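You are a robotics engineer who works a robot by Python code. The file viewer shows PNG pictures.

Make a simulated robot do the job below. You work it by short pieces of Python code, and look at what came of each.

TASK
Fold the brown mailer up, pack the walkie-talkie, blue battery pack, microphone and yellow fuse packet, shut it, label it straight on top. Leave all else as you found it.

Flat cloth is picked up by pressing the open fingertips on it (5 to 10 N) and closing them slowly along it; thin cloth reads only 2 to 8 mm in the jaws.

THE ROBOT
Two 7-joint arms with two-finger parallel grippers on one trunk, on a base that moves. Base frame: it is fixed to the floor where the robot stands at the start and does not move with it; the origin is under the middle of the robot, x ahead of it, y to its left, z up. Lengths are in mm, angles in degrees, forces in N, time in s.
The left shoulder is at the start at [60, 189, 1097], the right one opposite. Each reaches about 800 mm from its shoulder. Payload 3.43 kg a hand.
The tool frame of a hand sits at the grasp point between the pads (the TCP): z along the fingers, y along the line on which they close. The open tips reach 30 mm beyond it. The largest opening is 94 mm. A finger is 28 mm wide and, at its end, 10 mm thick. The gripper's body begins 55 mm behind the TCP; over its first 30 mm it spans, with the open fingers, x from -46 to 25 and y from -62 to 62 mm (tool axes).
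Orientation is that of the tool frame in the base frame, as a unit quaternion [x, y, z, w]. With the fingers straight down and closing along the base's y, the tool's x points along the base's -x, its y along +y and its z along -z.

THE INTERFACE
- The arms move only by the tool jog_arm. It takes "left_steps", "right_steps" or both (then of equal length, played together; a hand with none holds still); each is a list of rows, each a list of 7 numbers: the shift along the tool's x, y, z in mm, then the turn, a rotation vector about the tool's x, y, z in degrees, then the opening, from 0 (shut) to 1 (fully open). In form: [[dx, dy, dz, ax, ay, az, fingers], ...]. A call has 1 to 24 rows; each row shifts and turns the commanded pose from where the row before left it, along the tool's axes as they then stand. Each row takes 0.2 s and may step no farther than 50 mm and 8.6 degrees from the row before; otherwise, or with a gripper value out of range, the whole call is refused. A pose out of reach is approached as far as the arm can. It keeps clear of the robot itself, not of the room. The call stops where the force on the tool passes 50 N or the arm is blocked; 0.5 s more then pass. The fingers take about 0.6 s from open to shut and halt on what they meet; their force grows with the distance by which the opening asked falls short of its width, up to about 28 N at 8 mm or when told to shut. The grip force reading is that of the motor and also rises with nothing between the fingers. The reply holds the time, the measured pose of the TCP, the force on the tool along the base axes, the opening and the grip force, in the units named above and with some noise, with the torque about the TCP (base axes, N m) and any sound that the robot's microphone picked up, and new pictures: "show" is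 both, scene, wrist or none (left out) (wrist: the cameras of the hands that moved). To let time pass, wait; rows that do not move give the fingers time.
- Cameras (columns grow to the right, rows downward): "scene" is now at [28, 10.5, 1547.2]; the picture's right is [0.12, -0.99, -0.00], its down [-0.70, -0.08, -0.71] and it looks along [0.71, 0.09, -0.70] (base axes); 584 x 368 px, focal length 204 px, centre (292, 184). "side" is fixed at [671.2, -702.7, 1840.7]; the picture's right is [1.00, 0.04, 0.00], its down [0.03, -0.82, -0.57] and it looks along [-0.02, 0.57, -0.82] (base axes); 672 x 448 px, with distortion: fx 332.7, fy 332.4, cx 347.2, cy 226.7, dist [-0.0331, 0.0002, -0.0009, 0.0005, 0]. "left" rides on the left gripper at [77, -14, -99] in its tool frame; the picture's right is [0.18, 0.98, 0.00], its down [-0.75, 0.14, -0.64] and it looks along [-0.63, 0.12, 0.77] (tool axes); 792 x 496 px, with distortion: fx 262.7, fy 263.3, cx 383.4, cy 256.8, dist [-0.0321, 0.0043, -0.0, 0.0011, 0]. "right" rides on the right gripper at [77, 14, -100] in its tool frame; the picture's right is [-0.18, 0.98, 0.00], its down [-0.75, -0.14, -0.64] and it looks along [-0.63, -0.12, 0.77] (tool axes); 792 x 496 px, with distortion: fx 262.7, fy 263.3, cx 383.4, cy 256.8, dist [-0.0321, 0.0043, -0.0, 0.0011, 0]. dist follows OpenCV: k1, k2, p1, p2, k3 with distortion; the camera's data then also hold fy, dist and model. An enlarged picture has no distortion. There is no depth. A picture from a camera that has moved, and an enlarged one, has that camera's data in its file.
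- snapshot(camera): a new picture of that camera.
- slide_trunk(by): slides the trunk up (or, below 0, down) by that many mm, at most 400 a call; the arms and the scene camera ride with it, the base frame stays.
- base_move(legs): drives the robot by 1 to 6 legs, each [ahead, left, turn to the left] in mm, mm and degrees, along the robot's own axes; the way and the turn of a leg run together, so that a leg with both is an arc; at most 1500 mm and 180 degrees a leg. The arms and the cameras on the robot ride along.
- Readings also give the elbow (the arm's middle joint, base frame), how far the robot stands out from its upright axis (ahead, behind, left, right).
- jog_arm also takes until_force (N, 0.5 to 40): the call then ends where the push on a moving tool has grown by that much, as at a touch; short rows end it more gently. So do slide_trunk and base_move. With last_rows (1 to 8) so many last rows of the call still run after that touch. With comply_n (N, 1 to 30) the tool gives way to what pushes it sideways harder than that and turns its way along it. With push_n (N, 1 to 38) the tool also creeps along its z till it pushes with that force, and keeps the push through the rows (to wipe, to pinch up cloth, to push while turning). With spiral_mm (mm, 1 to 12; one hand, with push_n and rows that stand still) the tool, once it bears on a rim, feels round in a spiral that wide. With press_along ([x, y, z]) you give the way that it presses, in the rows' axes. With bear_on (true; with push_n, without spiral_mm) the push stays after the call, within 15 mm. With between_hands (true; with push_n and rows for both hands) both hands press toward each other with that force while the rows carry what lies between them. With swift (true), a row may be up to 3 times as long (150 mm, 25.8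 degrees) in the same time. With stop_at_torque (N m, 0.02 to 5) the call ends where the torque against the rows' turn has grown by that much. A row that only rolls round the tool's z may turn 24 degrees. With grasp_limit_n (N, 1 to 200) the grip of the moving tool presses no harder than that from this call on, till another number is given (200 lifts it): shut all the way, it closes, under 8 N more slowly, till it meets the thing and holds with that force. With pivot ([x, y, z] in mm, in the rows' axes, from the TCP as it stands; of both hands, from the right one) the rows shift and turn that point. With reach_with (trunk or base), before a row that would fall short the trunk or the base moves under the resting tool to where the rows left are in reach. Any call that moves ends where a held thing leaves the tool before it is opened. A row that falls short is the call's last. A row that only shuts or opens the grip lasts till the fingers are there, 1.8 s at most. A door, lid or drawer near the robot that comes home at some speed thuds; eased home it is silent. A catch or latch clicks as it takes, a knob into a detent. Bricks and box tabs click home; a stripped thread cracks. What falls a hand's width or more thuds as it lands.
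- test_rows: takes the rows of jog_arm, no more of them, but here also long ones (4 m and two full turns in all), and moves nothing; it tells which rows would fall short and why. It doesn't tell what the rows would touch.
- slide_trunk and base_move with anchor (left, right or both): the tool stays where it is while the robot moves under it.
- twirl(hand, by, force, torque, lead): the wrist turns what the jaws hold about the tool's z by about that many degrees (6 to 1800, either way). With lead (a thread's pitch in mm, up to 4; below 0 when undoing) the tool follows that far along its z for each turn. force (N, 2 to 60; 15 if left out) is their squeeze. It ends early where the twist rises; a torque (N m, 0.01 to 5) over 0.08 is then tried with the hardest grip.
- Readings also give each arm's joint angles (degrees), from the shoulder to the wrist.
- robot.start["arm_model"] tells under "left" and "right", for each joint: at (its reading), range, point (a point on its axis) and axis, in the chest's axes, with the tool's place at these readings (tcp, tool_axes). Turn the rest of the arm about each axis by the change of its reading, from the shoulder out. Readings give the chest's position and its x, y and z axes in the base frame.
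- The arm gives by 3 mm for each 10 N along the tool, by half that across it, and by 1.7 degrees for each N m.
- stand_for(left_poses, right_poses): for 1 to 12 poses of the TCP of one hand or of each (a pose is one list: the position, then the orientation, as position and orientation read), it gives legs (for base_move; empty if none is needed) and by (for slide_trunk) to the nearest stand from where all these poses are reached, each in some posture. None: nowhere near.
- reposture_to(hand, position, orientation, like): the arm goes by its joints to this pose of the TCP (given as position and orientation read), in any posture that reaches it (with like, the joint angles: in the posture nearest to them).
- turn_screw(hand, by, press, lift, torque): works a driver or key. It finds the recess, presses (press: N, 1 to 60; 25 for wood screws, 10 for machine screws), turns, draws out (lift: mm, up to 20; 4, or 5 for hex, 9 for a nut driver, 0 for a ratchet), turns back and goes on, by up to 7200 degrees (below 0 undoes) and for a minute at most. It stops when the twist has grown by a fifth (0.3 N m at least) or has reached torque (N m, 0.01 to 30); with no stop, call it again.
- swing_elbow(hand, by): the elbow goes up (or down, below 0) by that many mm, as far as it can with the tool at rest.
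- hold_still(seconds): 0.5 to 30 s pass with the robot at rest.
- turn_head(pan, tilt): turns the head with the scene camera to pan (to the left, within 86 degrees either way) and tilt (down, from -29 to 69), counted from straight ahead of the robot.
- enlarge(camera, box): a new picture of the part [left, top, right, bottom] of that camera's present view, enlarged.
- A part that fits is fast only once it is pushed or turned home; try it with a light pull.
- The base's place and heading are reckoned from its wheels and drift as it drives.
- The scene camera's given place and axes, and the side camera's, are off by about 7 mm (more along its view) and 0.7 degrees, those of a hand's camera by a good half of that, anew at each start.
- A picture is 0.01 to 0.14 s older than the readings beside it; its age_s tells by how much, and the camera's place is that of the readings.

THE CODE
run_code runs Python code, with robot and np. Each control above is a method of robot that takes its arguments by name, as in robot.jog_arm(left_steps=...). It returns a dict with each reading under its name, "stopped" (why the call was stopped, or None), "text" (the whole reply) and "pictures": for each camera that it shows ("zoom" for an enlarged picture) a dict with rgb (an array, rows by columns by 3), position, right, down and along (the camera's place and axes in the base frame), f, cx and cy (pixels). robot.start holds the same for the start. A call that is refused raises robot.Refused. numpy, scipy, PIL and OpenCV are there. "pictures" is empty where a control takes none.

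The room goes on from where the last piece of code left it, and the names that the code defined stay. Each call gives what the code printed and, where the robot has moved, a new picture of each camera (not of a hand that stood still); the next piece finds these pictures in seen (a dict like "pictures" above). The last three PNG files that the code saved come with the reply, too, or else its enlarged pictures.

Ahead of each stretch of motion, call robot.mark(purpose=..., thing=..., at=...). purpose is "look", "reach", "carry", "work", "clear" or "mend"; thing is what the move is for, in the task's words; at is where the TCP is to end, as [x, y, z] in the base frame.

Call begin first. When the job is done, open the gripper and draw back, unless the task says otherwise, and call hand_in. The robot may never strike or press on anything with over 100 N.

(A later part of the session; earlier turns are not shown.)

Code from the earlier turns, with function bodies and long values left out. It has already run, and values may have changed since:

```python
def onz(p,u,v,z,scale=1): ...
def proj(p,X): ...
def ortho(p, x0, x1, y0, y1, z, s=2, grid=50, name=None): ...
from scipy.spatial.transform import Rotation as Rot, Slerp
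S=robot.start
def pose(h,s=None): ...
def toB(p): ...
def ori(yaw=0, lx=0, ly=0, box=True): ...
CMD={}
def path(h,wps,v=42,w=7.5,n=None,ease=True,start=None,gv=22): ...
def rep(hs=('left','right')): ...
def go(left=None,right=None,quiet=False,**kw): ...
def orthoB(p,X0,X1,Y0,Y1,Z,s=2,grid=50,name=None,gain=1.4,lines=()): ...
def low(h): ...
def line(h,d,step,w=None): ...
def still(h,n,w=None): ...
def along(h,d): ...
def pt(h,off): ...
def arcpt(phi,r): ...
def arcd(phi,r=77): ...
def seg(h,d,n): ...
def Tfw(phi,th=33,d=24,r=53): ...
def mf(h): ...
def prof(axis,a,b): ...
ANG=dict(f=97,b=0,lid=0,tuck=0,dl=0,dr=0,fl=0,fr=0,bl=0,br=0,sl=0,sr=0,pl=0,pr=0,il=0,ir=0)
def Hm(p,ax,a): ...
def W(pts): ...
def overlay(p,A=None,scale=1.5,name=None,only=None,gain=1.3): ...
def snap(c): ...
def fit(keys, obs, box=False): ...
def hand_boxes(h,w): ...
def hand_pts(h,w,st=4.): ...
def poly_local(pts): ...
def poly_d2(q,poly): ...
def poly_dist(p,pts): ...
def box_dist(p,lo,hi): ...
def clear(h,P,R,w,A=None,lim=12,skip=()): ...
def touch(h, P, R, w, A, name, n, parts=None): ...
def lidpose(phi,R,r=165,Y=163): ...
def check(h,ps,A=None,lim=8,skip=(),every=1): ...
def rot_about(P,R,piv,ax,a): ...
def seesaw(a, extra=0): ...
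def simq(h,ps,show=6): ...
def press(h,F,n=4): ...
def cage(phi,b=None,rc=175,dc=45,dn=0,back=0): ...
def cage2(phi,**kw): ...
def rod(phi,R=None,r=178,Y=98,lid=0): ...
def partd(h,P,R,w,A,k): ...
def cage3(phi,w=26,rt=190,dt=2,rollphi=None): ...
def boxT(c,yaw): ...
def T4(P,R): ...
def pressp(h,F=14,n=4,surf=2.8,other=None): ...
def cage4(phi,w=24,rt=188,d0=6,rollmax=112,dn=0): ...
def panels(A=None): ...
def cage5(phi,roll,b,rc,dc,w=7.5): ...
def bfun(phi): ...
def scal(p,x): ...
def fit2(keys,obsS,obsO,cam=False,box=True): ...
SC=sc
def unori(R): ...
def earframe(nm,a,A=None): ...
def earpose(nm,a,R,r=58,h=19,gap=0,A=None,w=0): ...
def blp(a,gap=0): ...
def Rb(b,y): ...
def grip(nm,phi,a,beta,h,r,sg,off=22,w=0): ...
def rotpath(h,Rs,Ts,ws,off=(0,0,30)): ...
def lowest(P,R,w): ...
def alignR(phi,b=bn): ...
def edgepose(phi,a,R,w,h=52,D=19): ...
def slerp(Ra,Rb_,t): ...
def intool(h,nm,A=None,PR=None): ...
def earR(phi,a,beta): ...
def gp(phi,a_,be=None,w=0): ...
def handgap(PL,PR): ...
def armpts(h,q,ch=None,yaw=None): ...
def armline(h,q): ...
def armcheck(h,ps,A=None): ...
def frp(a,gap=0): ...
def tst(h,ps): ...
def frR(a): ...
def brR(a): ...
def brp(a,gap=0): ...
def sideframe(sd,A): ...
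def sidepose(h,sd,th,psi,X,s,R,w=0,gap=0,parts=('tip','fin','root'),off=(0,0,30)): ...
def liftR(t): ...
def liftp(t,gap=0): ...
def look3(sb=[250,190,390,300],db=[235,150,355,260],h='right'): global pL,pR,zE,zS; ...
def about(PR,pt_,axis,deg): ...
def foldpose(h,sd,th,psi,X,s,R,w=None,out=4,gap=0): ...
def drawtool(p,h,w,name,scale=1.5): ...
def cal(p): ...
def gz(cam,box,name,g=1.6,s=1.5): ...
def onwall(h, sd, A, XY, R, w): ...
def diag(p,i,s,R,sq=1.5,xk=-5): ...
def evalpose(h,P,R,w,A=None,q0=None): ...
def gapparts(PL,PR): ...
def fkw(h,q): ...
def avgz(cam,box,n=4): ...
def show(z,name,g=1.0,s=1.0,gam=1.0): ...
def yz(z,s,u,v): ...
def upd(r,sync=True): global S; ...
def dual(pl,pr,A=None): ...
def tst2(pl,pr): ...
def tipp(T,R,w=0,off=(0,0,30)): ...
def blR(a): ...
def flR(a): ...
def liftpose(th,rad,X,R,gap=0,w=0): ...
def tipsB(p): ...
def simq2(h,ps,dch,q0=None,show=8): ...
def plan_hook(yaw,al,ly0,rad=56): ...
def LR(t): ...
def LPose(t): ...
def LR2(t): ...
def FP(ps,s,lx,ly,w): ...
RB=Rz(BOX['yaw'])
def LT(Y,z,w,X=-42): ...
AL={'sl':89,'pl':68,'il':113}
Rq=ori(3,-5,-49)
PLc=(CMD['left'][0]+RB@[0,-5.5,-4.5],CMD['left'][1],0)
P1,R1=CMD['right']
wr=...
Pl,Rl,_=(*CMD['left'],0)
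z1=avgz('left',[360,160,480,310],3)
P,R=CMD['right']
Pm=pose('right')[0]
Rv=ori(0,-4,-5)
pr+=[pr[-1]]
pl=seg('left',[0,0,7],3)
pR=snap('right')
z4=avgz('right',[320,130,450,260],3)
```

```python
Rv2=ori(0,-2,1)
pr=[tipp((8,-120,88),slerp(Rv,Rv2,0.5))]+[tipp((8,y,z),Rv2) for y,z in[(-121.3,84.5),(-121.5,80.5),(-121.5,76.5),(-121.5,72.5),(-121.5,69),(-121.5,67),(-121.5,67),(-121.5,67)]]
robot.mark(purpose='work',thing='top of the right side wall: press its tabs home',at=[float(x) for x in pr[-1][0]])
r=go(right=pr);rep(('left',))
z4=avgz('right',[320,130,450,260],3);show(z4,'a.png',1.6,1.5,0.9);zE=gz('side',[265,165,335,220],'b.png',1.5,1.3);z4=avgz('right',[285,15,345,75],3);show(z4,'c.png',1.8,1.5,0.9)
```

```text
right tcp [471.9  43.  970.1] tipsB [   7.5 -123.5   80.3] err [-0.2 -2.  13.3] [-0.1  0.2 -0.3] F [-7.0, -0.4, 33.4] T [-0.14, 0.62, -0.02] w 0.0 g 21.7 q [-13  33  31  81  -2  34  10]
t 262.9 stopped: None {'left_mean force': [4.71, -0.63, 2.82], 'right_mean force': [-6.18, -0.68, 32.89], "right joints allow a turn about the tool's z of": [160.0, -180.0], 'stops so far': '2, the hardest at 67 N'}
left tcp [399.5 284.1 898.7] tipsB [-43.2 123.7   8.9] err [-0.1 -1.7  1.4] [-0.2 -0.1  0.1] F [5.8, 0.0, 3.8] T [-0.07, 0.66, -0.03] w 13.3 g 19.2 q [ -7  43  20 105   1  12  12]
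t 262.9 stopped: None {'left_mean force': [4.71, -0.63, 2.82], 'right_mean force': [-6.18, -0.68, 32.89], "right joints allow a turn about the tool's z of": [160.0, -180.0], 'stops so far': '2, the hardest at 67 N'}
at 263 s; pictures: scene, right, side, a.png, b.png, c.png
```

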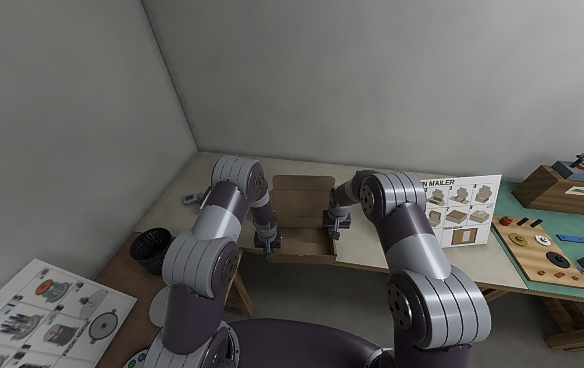

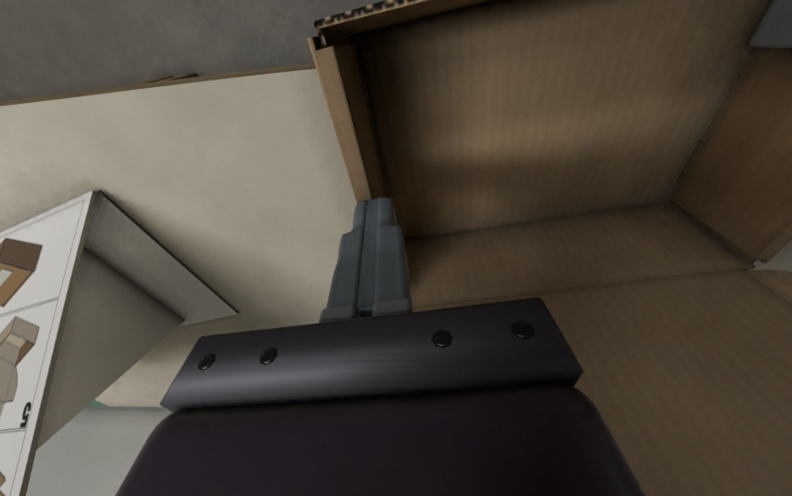

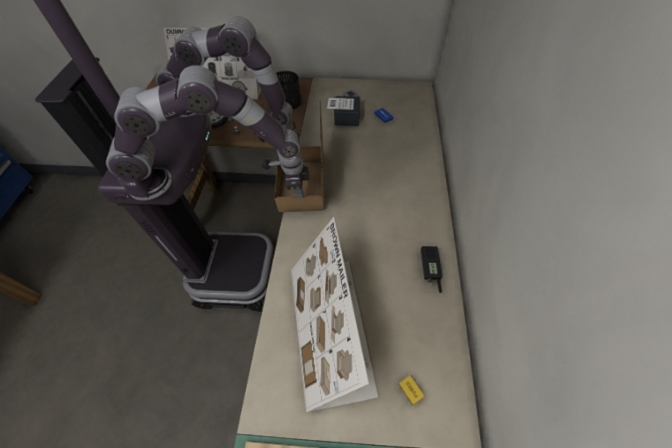

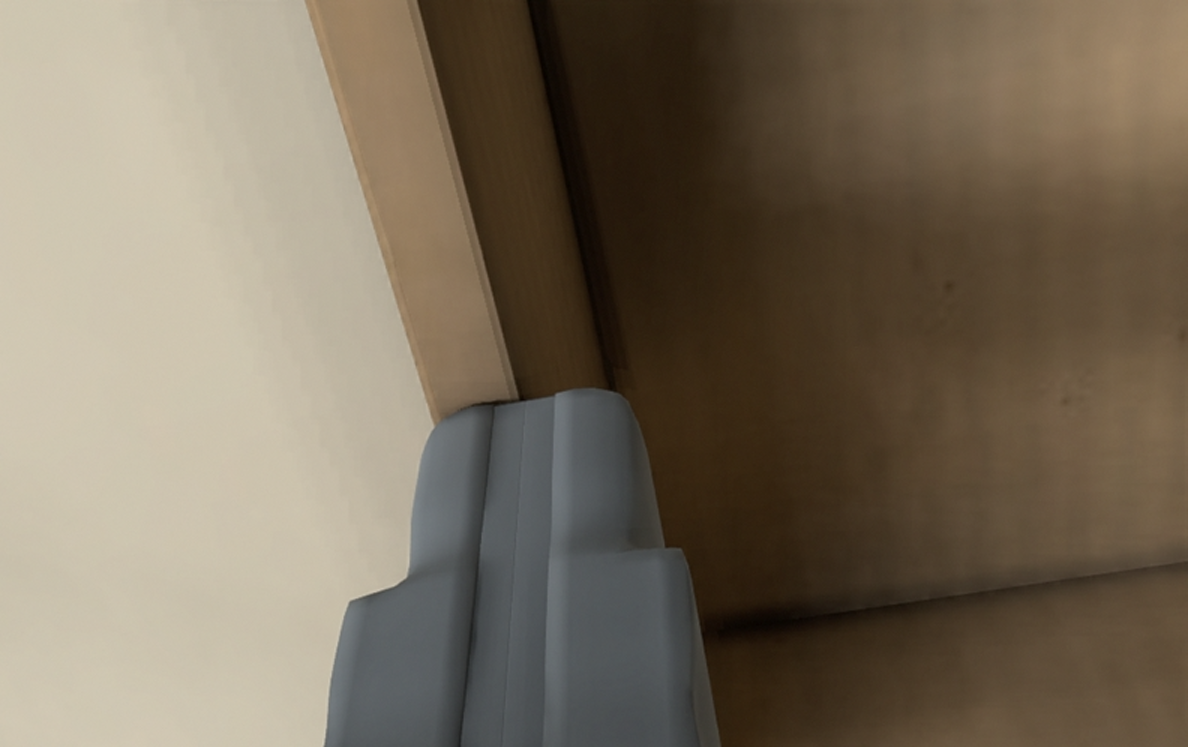

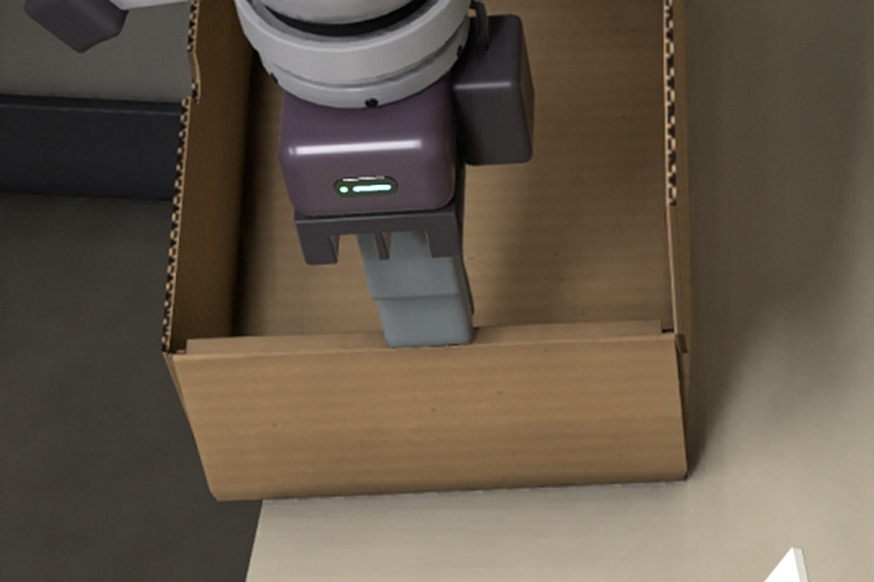

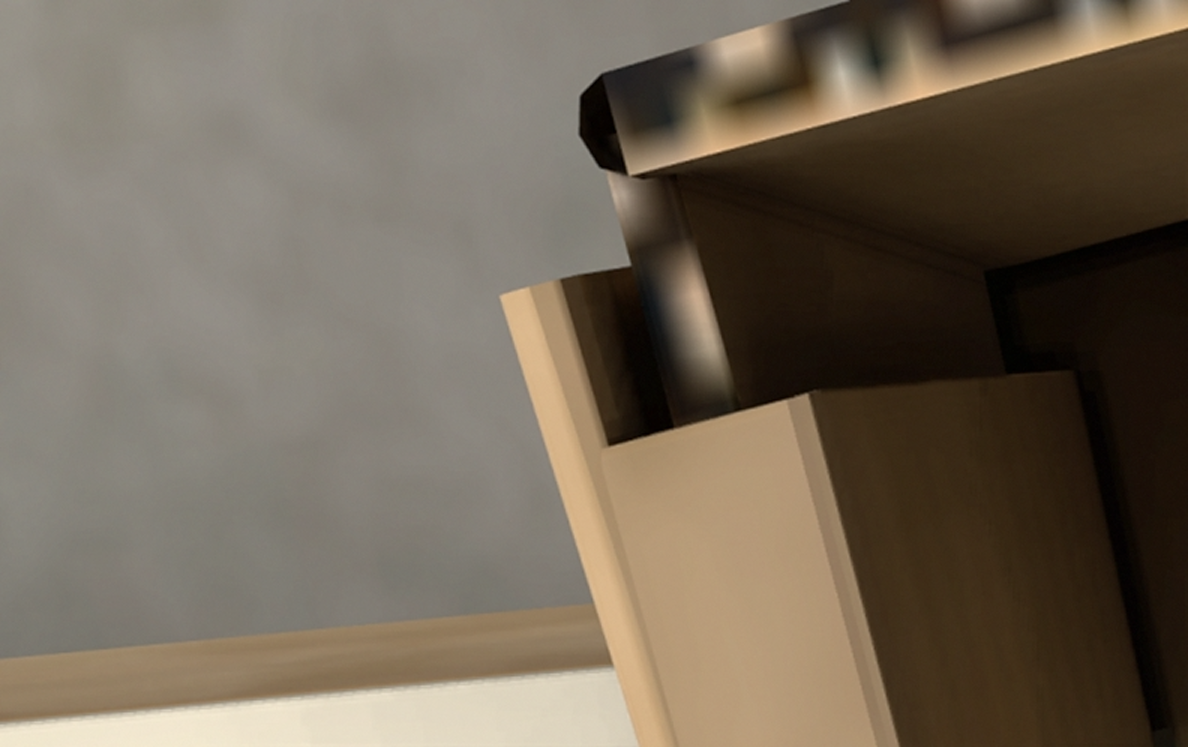

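```python
pL=snap('left');pR=snap('right')
for nm,p,Y in(('L',pL,-120.5),('R',pR,120.5)):
    print(nm,toB(cal(p)['position']),proj(cal(p),W(np.array([[x,Y,2.8] for x in(-60,-26,26,60)]))).round())
q=proj(cal(pL),W(np.array([[x,-120.5,2.8] for x in(-60,60)])));c=q.mean(0)
show(pL,'a.png',1.8,1.5,0.9)
q=proj(cal(pL),W(np.array([[x,-120.5,2.8] for x in(20,66)])));c=q.mean(0)
if 0<c[0]<792 and 0<c[1]<496:
    z1=avgz('left',[max(0,c[0]-45),c[1]-35,max(0,c[0]-45)+90,c[1]+35],6);show(z1,'b.png',3.0,1.5,0.8)
q=proj(cal(pR),W(np.array([[x,120.5,2.8] for x in(20,66)])));c=q.mean(0)
z4=avgz('right',[c[0]-45,c[1]-35,c[0]+45,c[1]+35],6);show(z4,'c.png',2.2,1.5,0.8)
```

```text
L [-120.1  107.7  139. ] [[-99.  98.]
 [-36. 167.]
 [ 27. 239.]
 [ 56. 274.]]
R [ -75.  -102.3  205.8] [[799. -29.]
 [750.  51.]
 [701. 137.]
 [677. 178.]]
at 263 s; pictures: a.png, b.png, c.png
```

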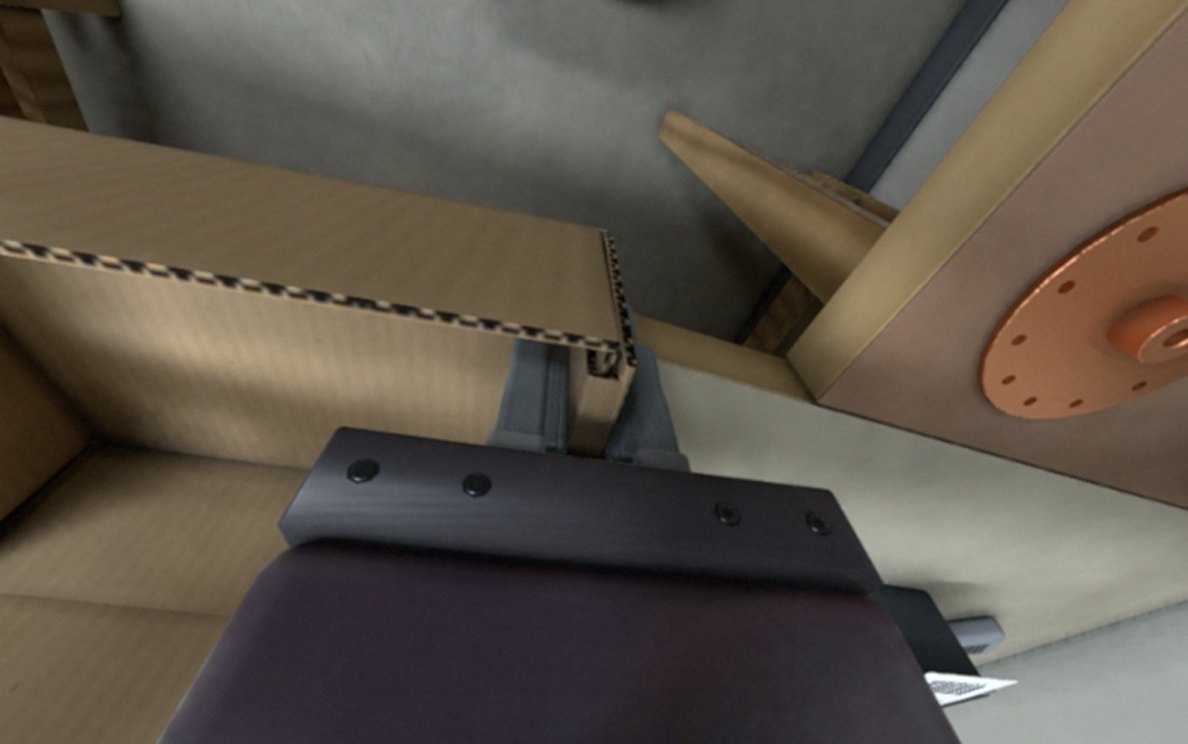

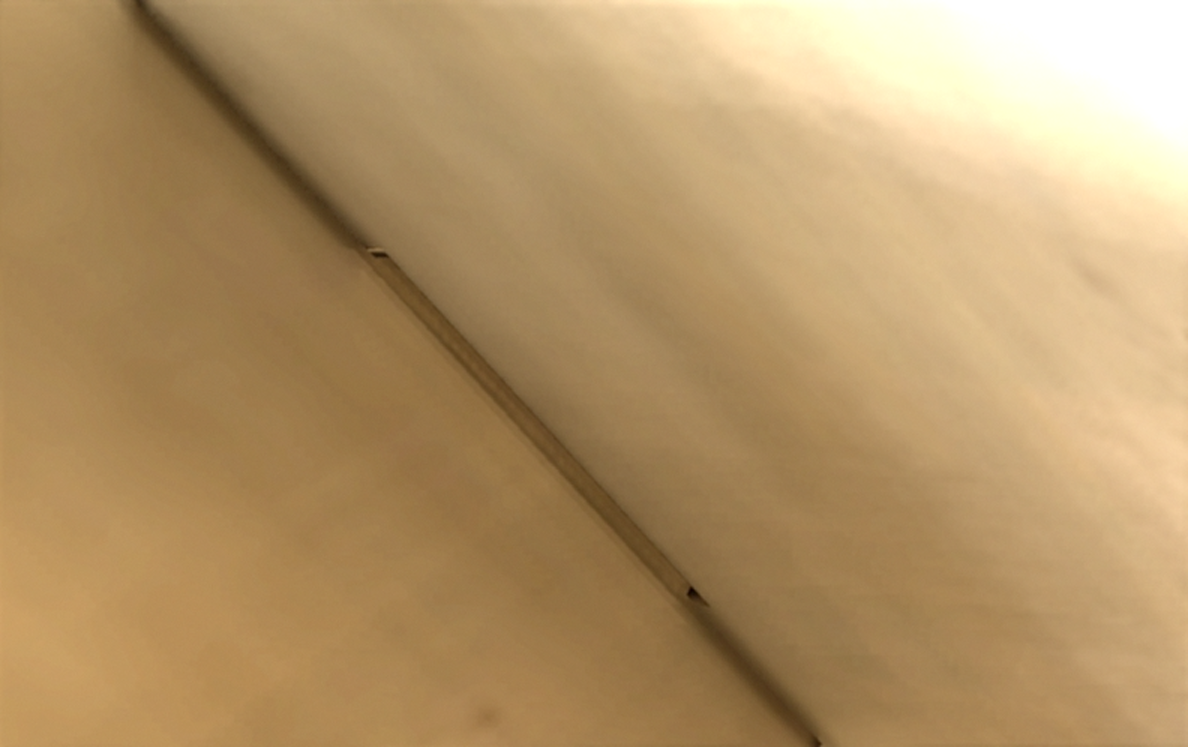

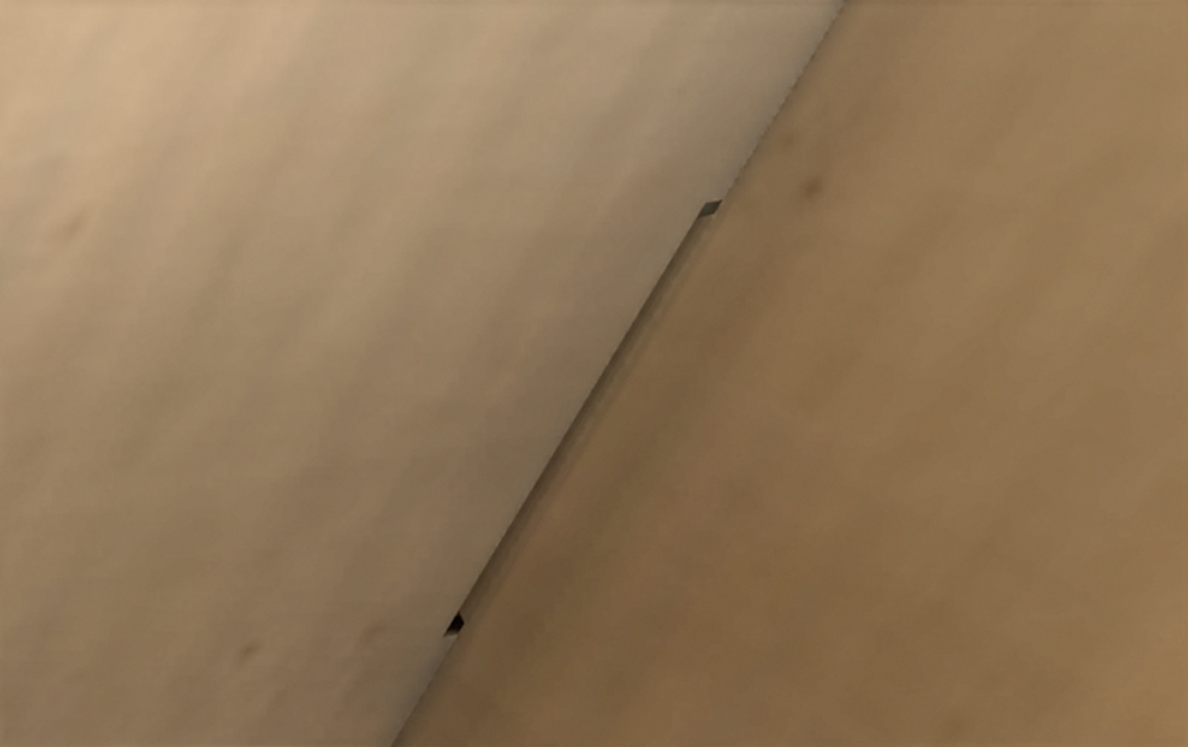

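```python
Rv3=ori(0,-2,11)
pr=[tipp((8,-121.5,73),Rv2),tipp((8,-121,79),ori(0,-2,4)),tipp((8,-120,82),ori(0,-2,8)),tipp((8,-119.5,82),Rv3)]+[tipp((7,y,z),Rv3) for y,z in[(-119.5,78),(-119.5,73),(-119.8,68.5),(-120,65),(-120,64),(-120,64),(-120,64)]]
dual([(*CMD['left'],13)],pr);print(tst('right',pr))
robot.mark(purpose='work',thing='top of the right side wall: press its tabs home',at=[float(x) for x in pr[-1][0]])
r=go(right=pr);rep(('left',))
z4=avgz('right',[320,130,450,260],3);show(z4,'a.png',1.6,1.5,0.9)
pL=snap('left');q=proj(cal(pL),W(np.array([[x,-120.5,2.8] for x in(20,66)])));c=q.mean(0)
z1=avgz('left',[max(0,c[0]-45),c[1]-35,max(0,c[0]-45)+90,c[1]+35],6);show(z1,'b.png',3.0,1.5,0.8);zE=gz('side',[265,165,335,220],'c.png',1.5,1.3)
```

```text
arms, hands, L-lid, R-lid, R-sign [ 99. 126.  76.  33. 226.] [9 8 1 3 0]
every row is in reach
right tcp [472.   51.7 968.1] tipsB [   8.4 -120.4   79. ] err [ 1.5  0.1 14.9] [-0.8  0.  -0.3] F [-1.9, -3.6, 37.3] T [-0.51, 0.48, 0.0] w 0.0 g 21.9 q [-19  35  30  78 -19  39  29]
t 265.2 stopped: None {'left_mean force': [3.56, -0.2, 3.2], 'right_mean force': [-1.91, -2.93, 36.6], "right joints allow a turn about the tool's z of": [140.0, -200.0], 'stops so far': '2, the hardest at 67 N'}
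left tcp [399.3 284.1 898.7] tipsB [-43.5 123.7   8.9] err [-0.3 -1.7  1.4] [-0.2 -0.   0.1] F [4.6, 0.9, 3.3] T [0.05, 0.31, 0.04] w 13.3 g 19.0 q [ -7  43  20 105   1  12  12]
t 265.2 stopped: None {'left_mean force': [3.56, -0.2, 3.2], 'right_mean force': [-1.91, -2.93, 36.6], "right joints allow a turn about the tool's z of": [140.0, -200.0], 'stops so far': '2, the hardest at 67 N'}
at 265 s; pictures: scene, right, side, a.png, b.png, c.png
```

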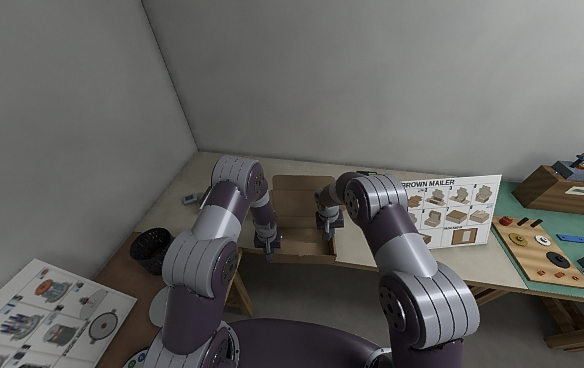

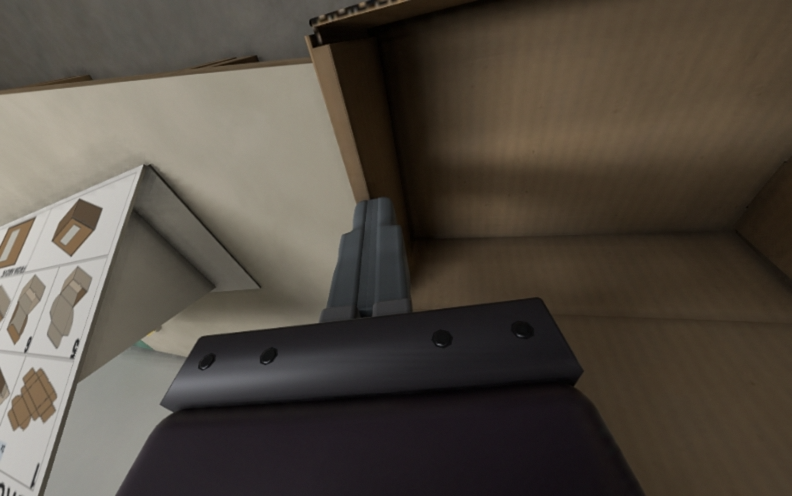

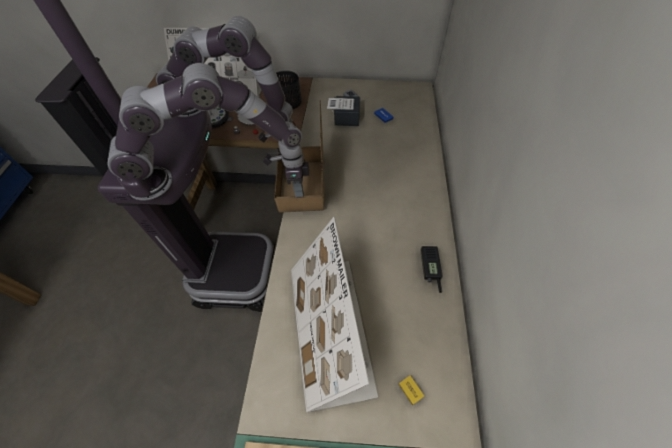

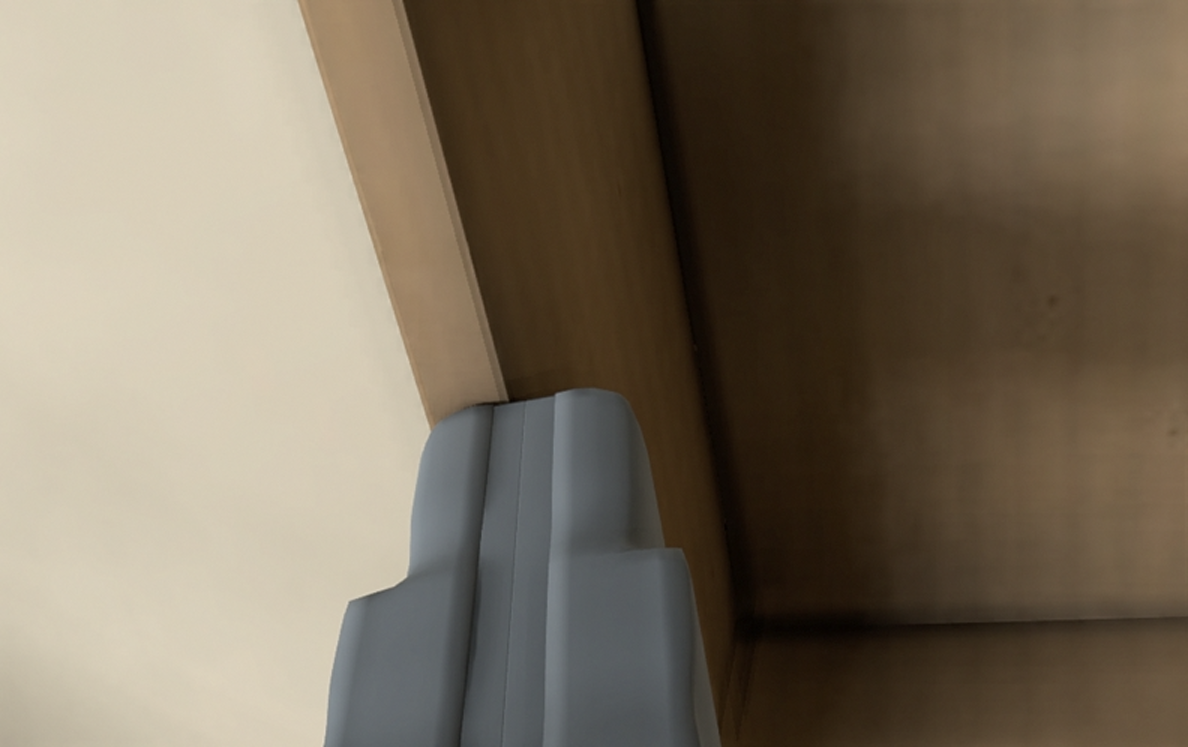

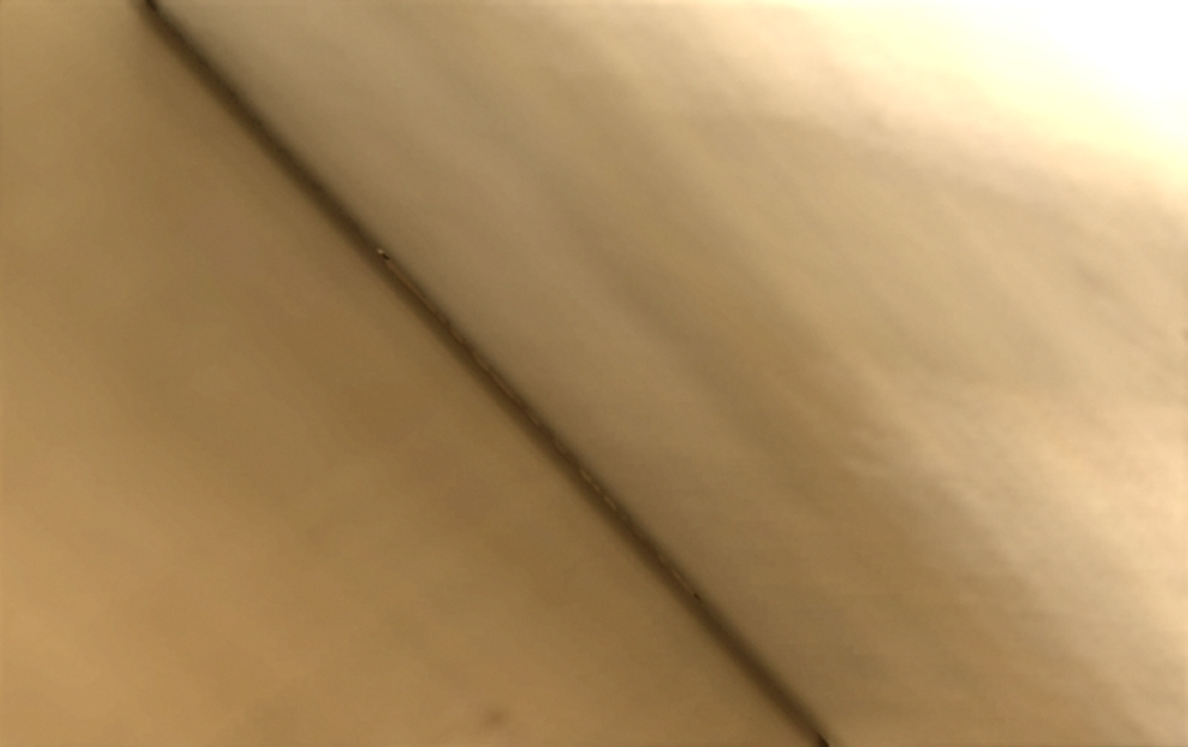

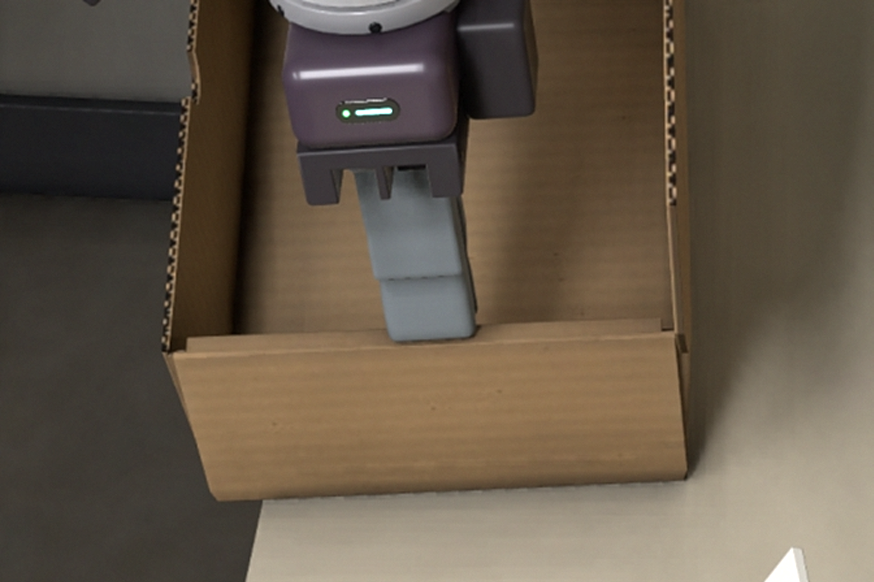

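```python
zW=avgz('side',[400,240,475,295],3);show(zW,'a.png',1.5,1.3)
zF=avgz('side',[380,368,445,412],3);show(zF,'b.png',1.3,1.3)
zM=avgz('scene',[172,170,244,216],3);show(zM,'c.png',1.5,1.8)
```

```text
at 265 s; pictures: a.png, b.png, c.png
```

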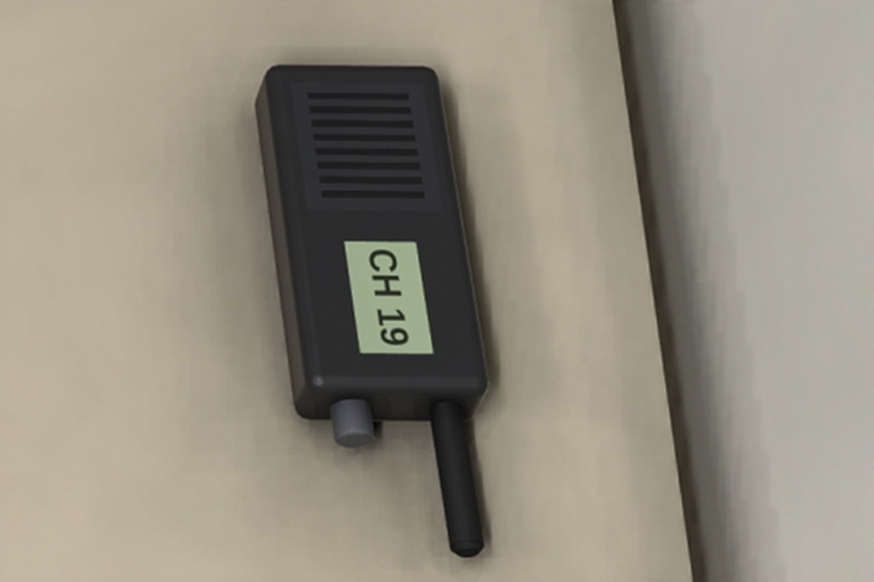

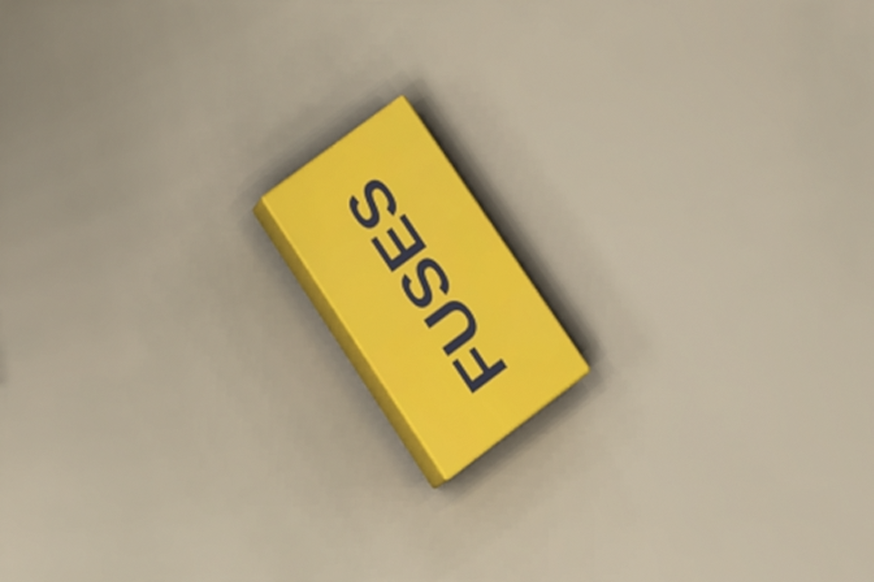

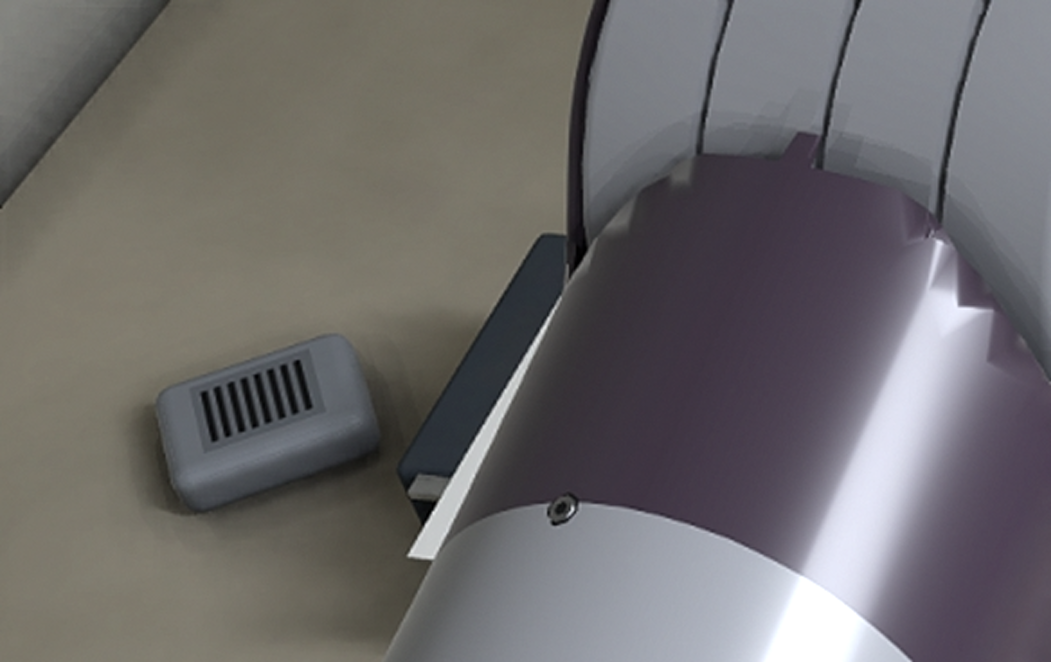

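```python
def pz(p,pts,z,s): return np.array([onz(p,u,v,z,s) for u,v in pts])
def rect(C):
    c=C.mean(0);a=(C[1]-C[0]+C[2]-C[3])/2;b=(C[3]-C[0]+C[2]-C[1])/2
    return c.round(1),round(np.linalg.norm(a),1),round(np.linalg.norm(b),1),round(np.degrees(np.arctan2(a[1],a[0])),1),round(np.degrees(np.arctan2(b[1],b[0])),1)
cW=cal(zW);cF=cal(zF);cM=scal(zM,SC)
for z in(885,890,895): print('W',z,rect(pz(cW,[(268,64),(436,66),(489,392),(311,391)],z,1.3)),'bottom corner',pz(cW,[(295,420)],860,1.3).round(),'top corner',pz(cW,[(311,391)],z,1.3).round(),'ant',pz(cW,[(466,548)],z-14,1.3).round())
for z in(874,879,884): print('F',z,rect(pz(cF,[(262,199),(403,95),(590,370),(443,481)],z,1.3)),pz(cF,[(436,490)],860,1.3).round(),pz(cF,[(443,481)],z,1.3).round())
for z in(880,885,890): print('M',z,rect(pz(cM,[(152,392),(340,330),(378,418),(178,478)],z,1.8)),pz(cM,[(185,520),(385,452)],860,1.8).round(),pz(cM,[(178,478)],z,1.8).round())
zB=avgz('side',[320,80,405,135],3);show(zB,'a.png',1.7,1.6)
zA=snap('side');ortho(cal(zA),330,1060,-760,900,862,s=0.75,grid=100,name='b.png')
```

```text
W 885 (array([ 927.5, -173.2,  885. ]), np.float64(53.6), np.float64(114.9), np.float64(1.6), np.float64(-88.7)) bottom corner [[ 902. -229.  860.]] top corner [[ 902. -232.  885.]] ant [[ 947. -274.  871.]]
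W 890 (array([ 926.2, -176. ,  890. ]), np.float64(53.3), np.float64(114.3), np.float64(1.6), np.float64(-88.7)) bottom corner [[ 902. -229.  860.]] top corner [[ 901. -234.  890.]] ant [[ 945. -277.  876.]]
W 895 (array([ 924.8, -178.8,  895. ]), np.float64(53.0), np.float64(113.7), np.float64(1.6), np.float64(-88.7)) bottom corner [[ 902. -229.  860.]] top corner [[ 900. -237.  895.]] ant [[ 944. -279.  881.]]
F 874 (array([ 836.8, -559.5,  874. ]), np.float64(37.8), np.float64(61.3), np.float64(34.3), np.float64(-56.1)) [[ 839. -596.  860.]] [[ 838. -596.  874.]]
F 879 (array([ 836. , -560.2,  879. ]), np.float64(37.6), np.float64(61.0), np.float64(34.3), np.float64(-56.1)) [[ 839. -596.  860.]] [[ 837. -596.  879.]]
F 884 (array([ 835.1, -561. ,  884. ]), np.float64(37.4), np.float64(60.7), np.float64(34.3), np.float64(-56.1)) [[ 839. -596.  860.]] [[ 836. -597.  884.]]
M 880 (array([628. , 737.4, 880. ]), np.float64(63.3), np.float64(47.2), np.float64(-56.0), np.float64(-140.8)) [[590. 753. 860.]
 [628. 700. 860.]] [[592. 750. 880.]]
M 885 (array([624. , 733.6, 885. ]), np.float64(62.9), np.float64(46.9), np.float64(-56.0), np.float64(-140.8)) [[590. 753. 860.]
 [628. 700. 860.]] [[589. 746. 885.]]
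M 890 (array([620. , 729.9, 890. ]), np.float64(62.5), np.float64(46.6), np.float64(-56.0), np.float64(-140.8)) [[590. 753. 860.]
 [628. 700. 860.]] [[585. 742. 890.]]
at 265 s; pictures: a.png, b.png
```

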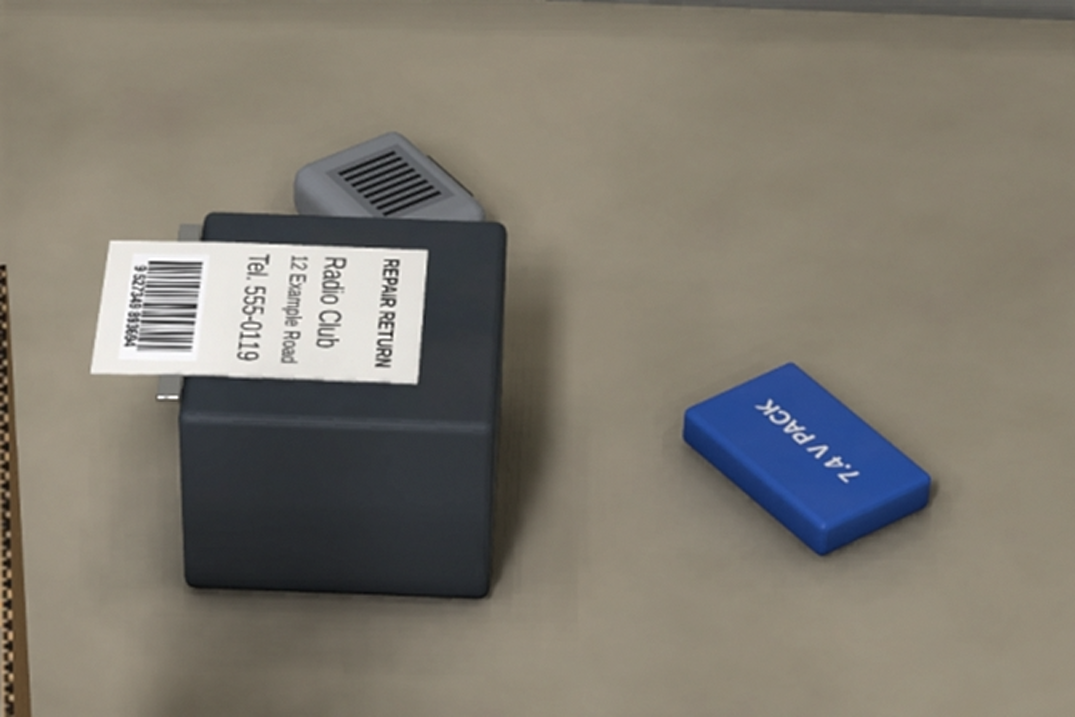

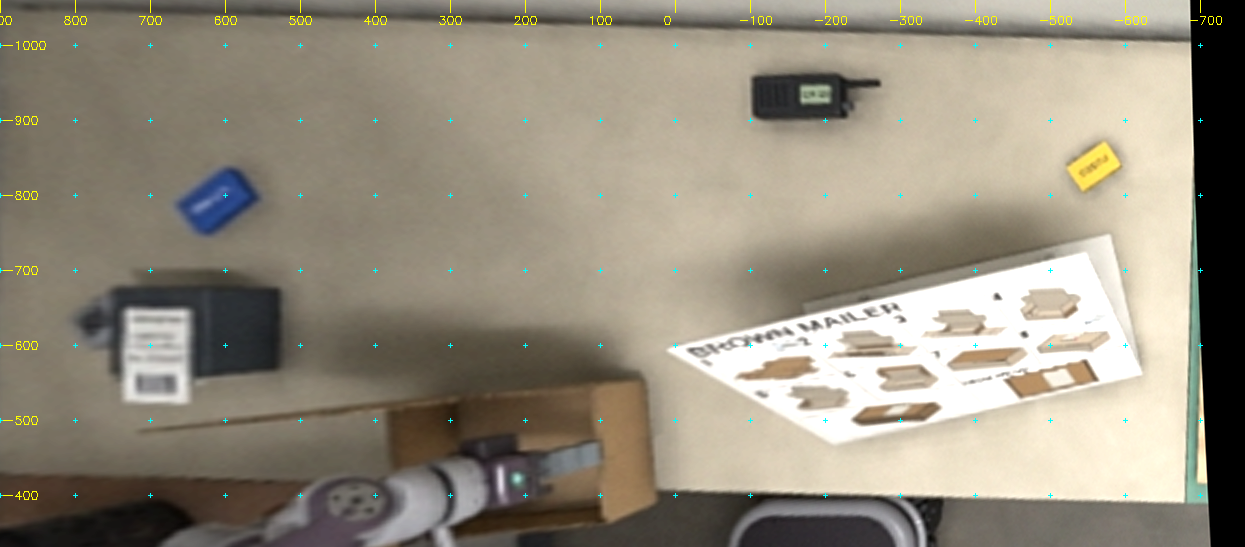

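```python
zR=avgz('side',[20,30,340,330],2);show(zR,'a.png',1.6,1.8,0.85)
zT=avgz('scene',[330,215,584,368],2);show(zT,'b.png',1.9,2,0.85)
def quat(R): return [float(x) for x in Rot.from_matrix(R).as_quat()]
for h,P,R in(('right',[837,-559.5,893],ori(34,0,0,box=False)),('right',[927.5,-173,896],ori(90,-15,0,box=False)),('left',[790,602,893],ori(36-90,0,0,box=False)),('left',[626,735,893],ori(36-90,0,0,box=False))):
    x=robot.stand_for(**{h+'_poses':[list(map(float,P))+quat(R)]});print(h,P,x['text'][:300])
print(S['robot x, y, heading'],S['chest position'])
```

```text
right [837, -559.5, 893] legs: [[375.0, -300.0, 0.0]]
by: 0.0
right [927.5, -173, 896] legs: [[375.0, -150.0, 0.0]]
by: 0.0
left [790, 602, 893] legs: [[300.0, 75.0, 0.0], [0.0, 0.0, -15.0]]
by: 0.0
left [626, 735, 893] legs: [[300.0, 75.0, 0.0]]
by: 0.0
[-12.3, 137.3, 0.0] [-14.4, 137.6, 1202.7]
at 265 s; pictures: scene, side, a.png, b.png
```

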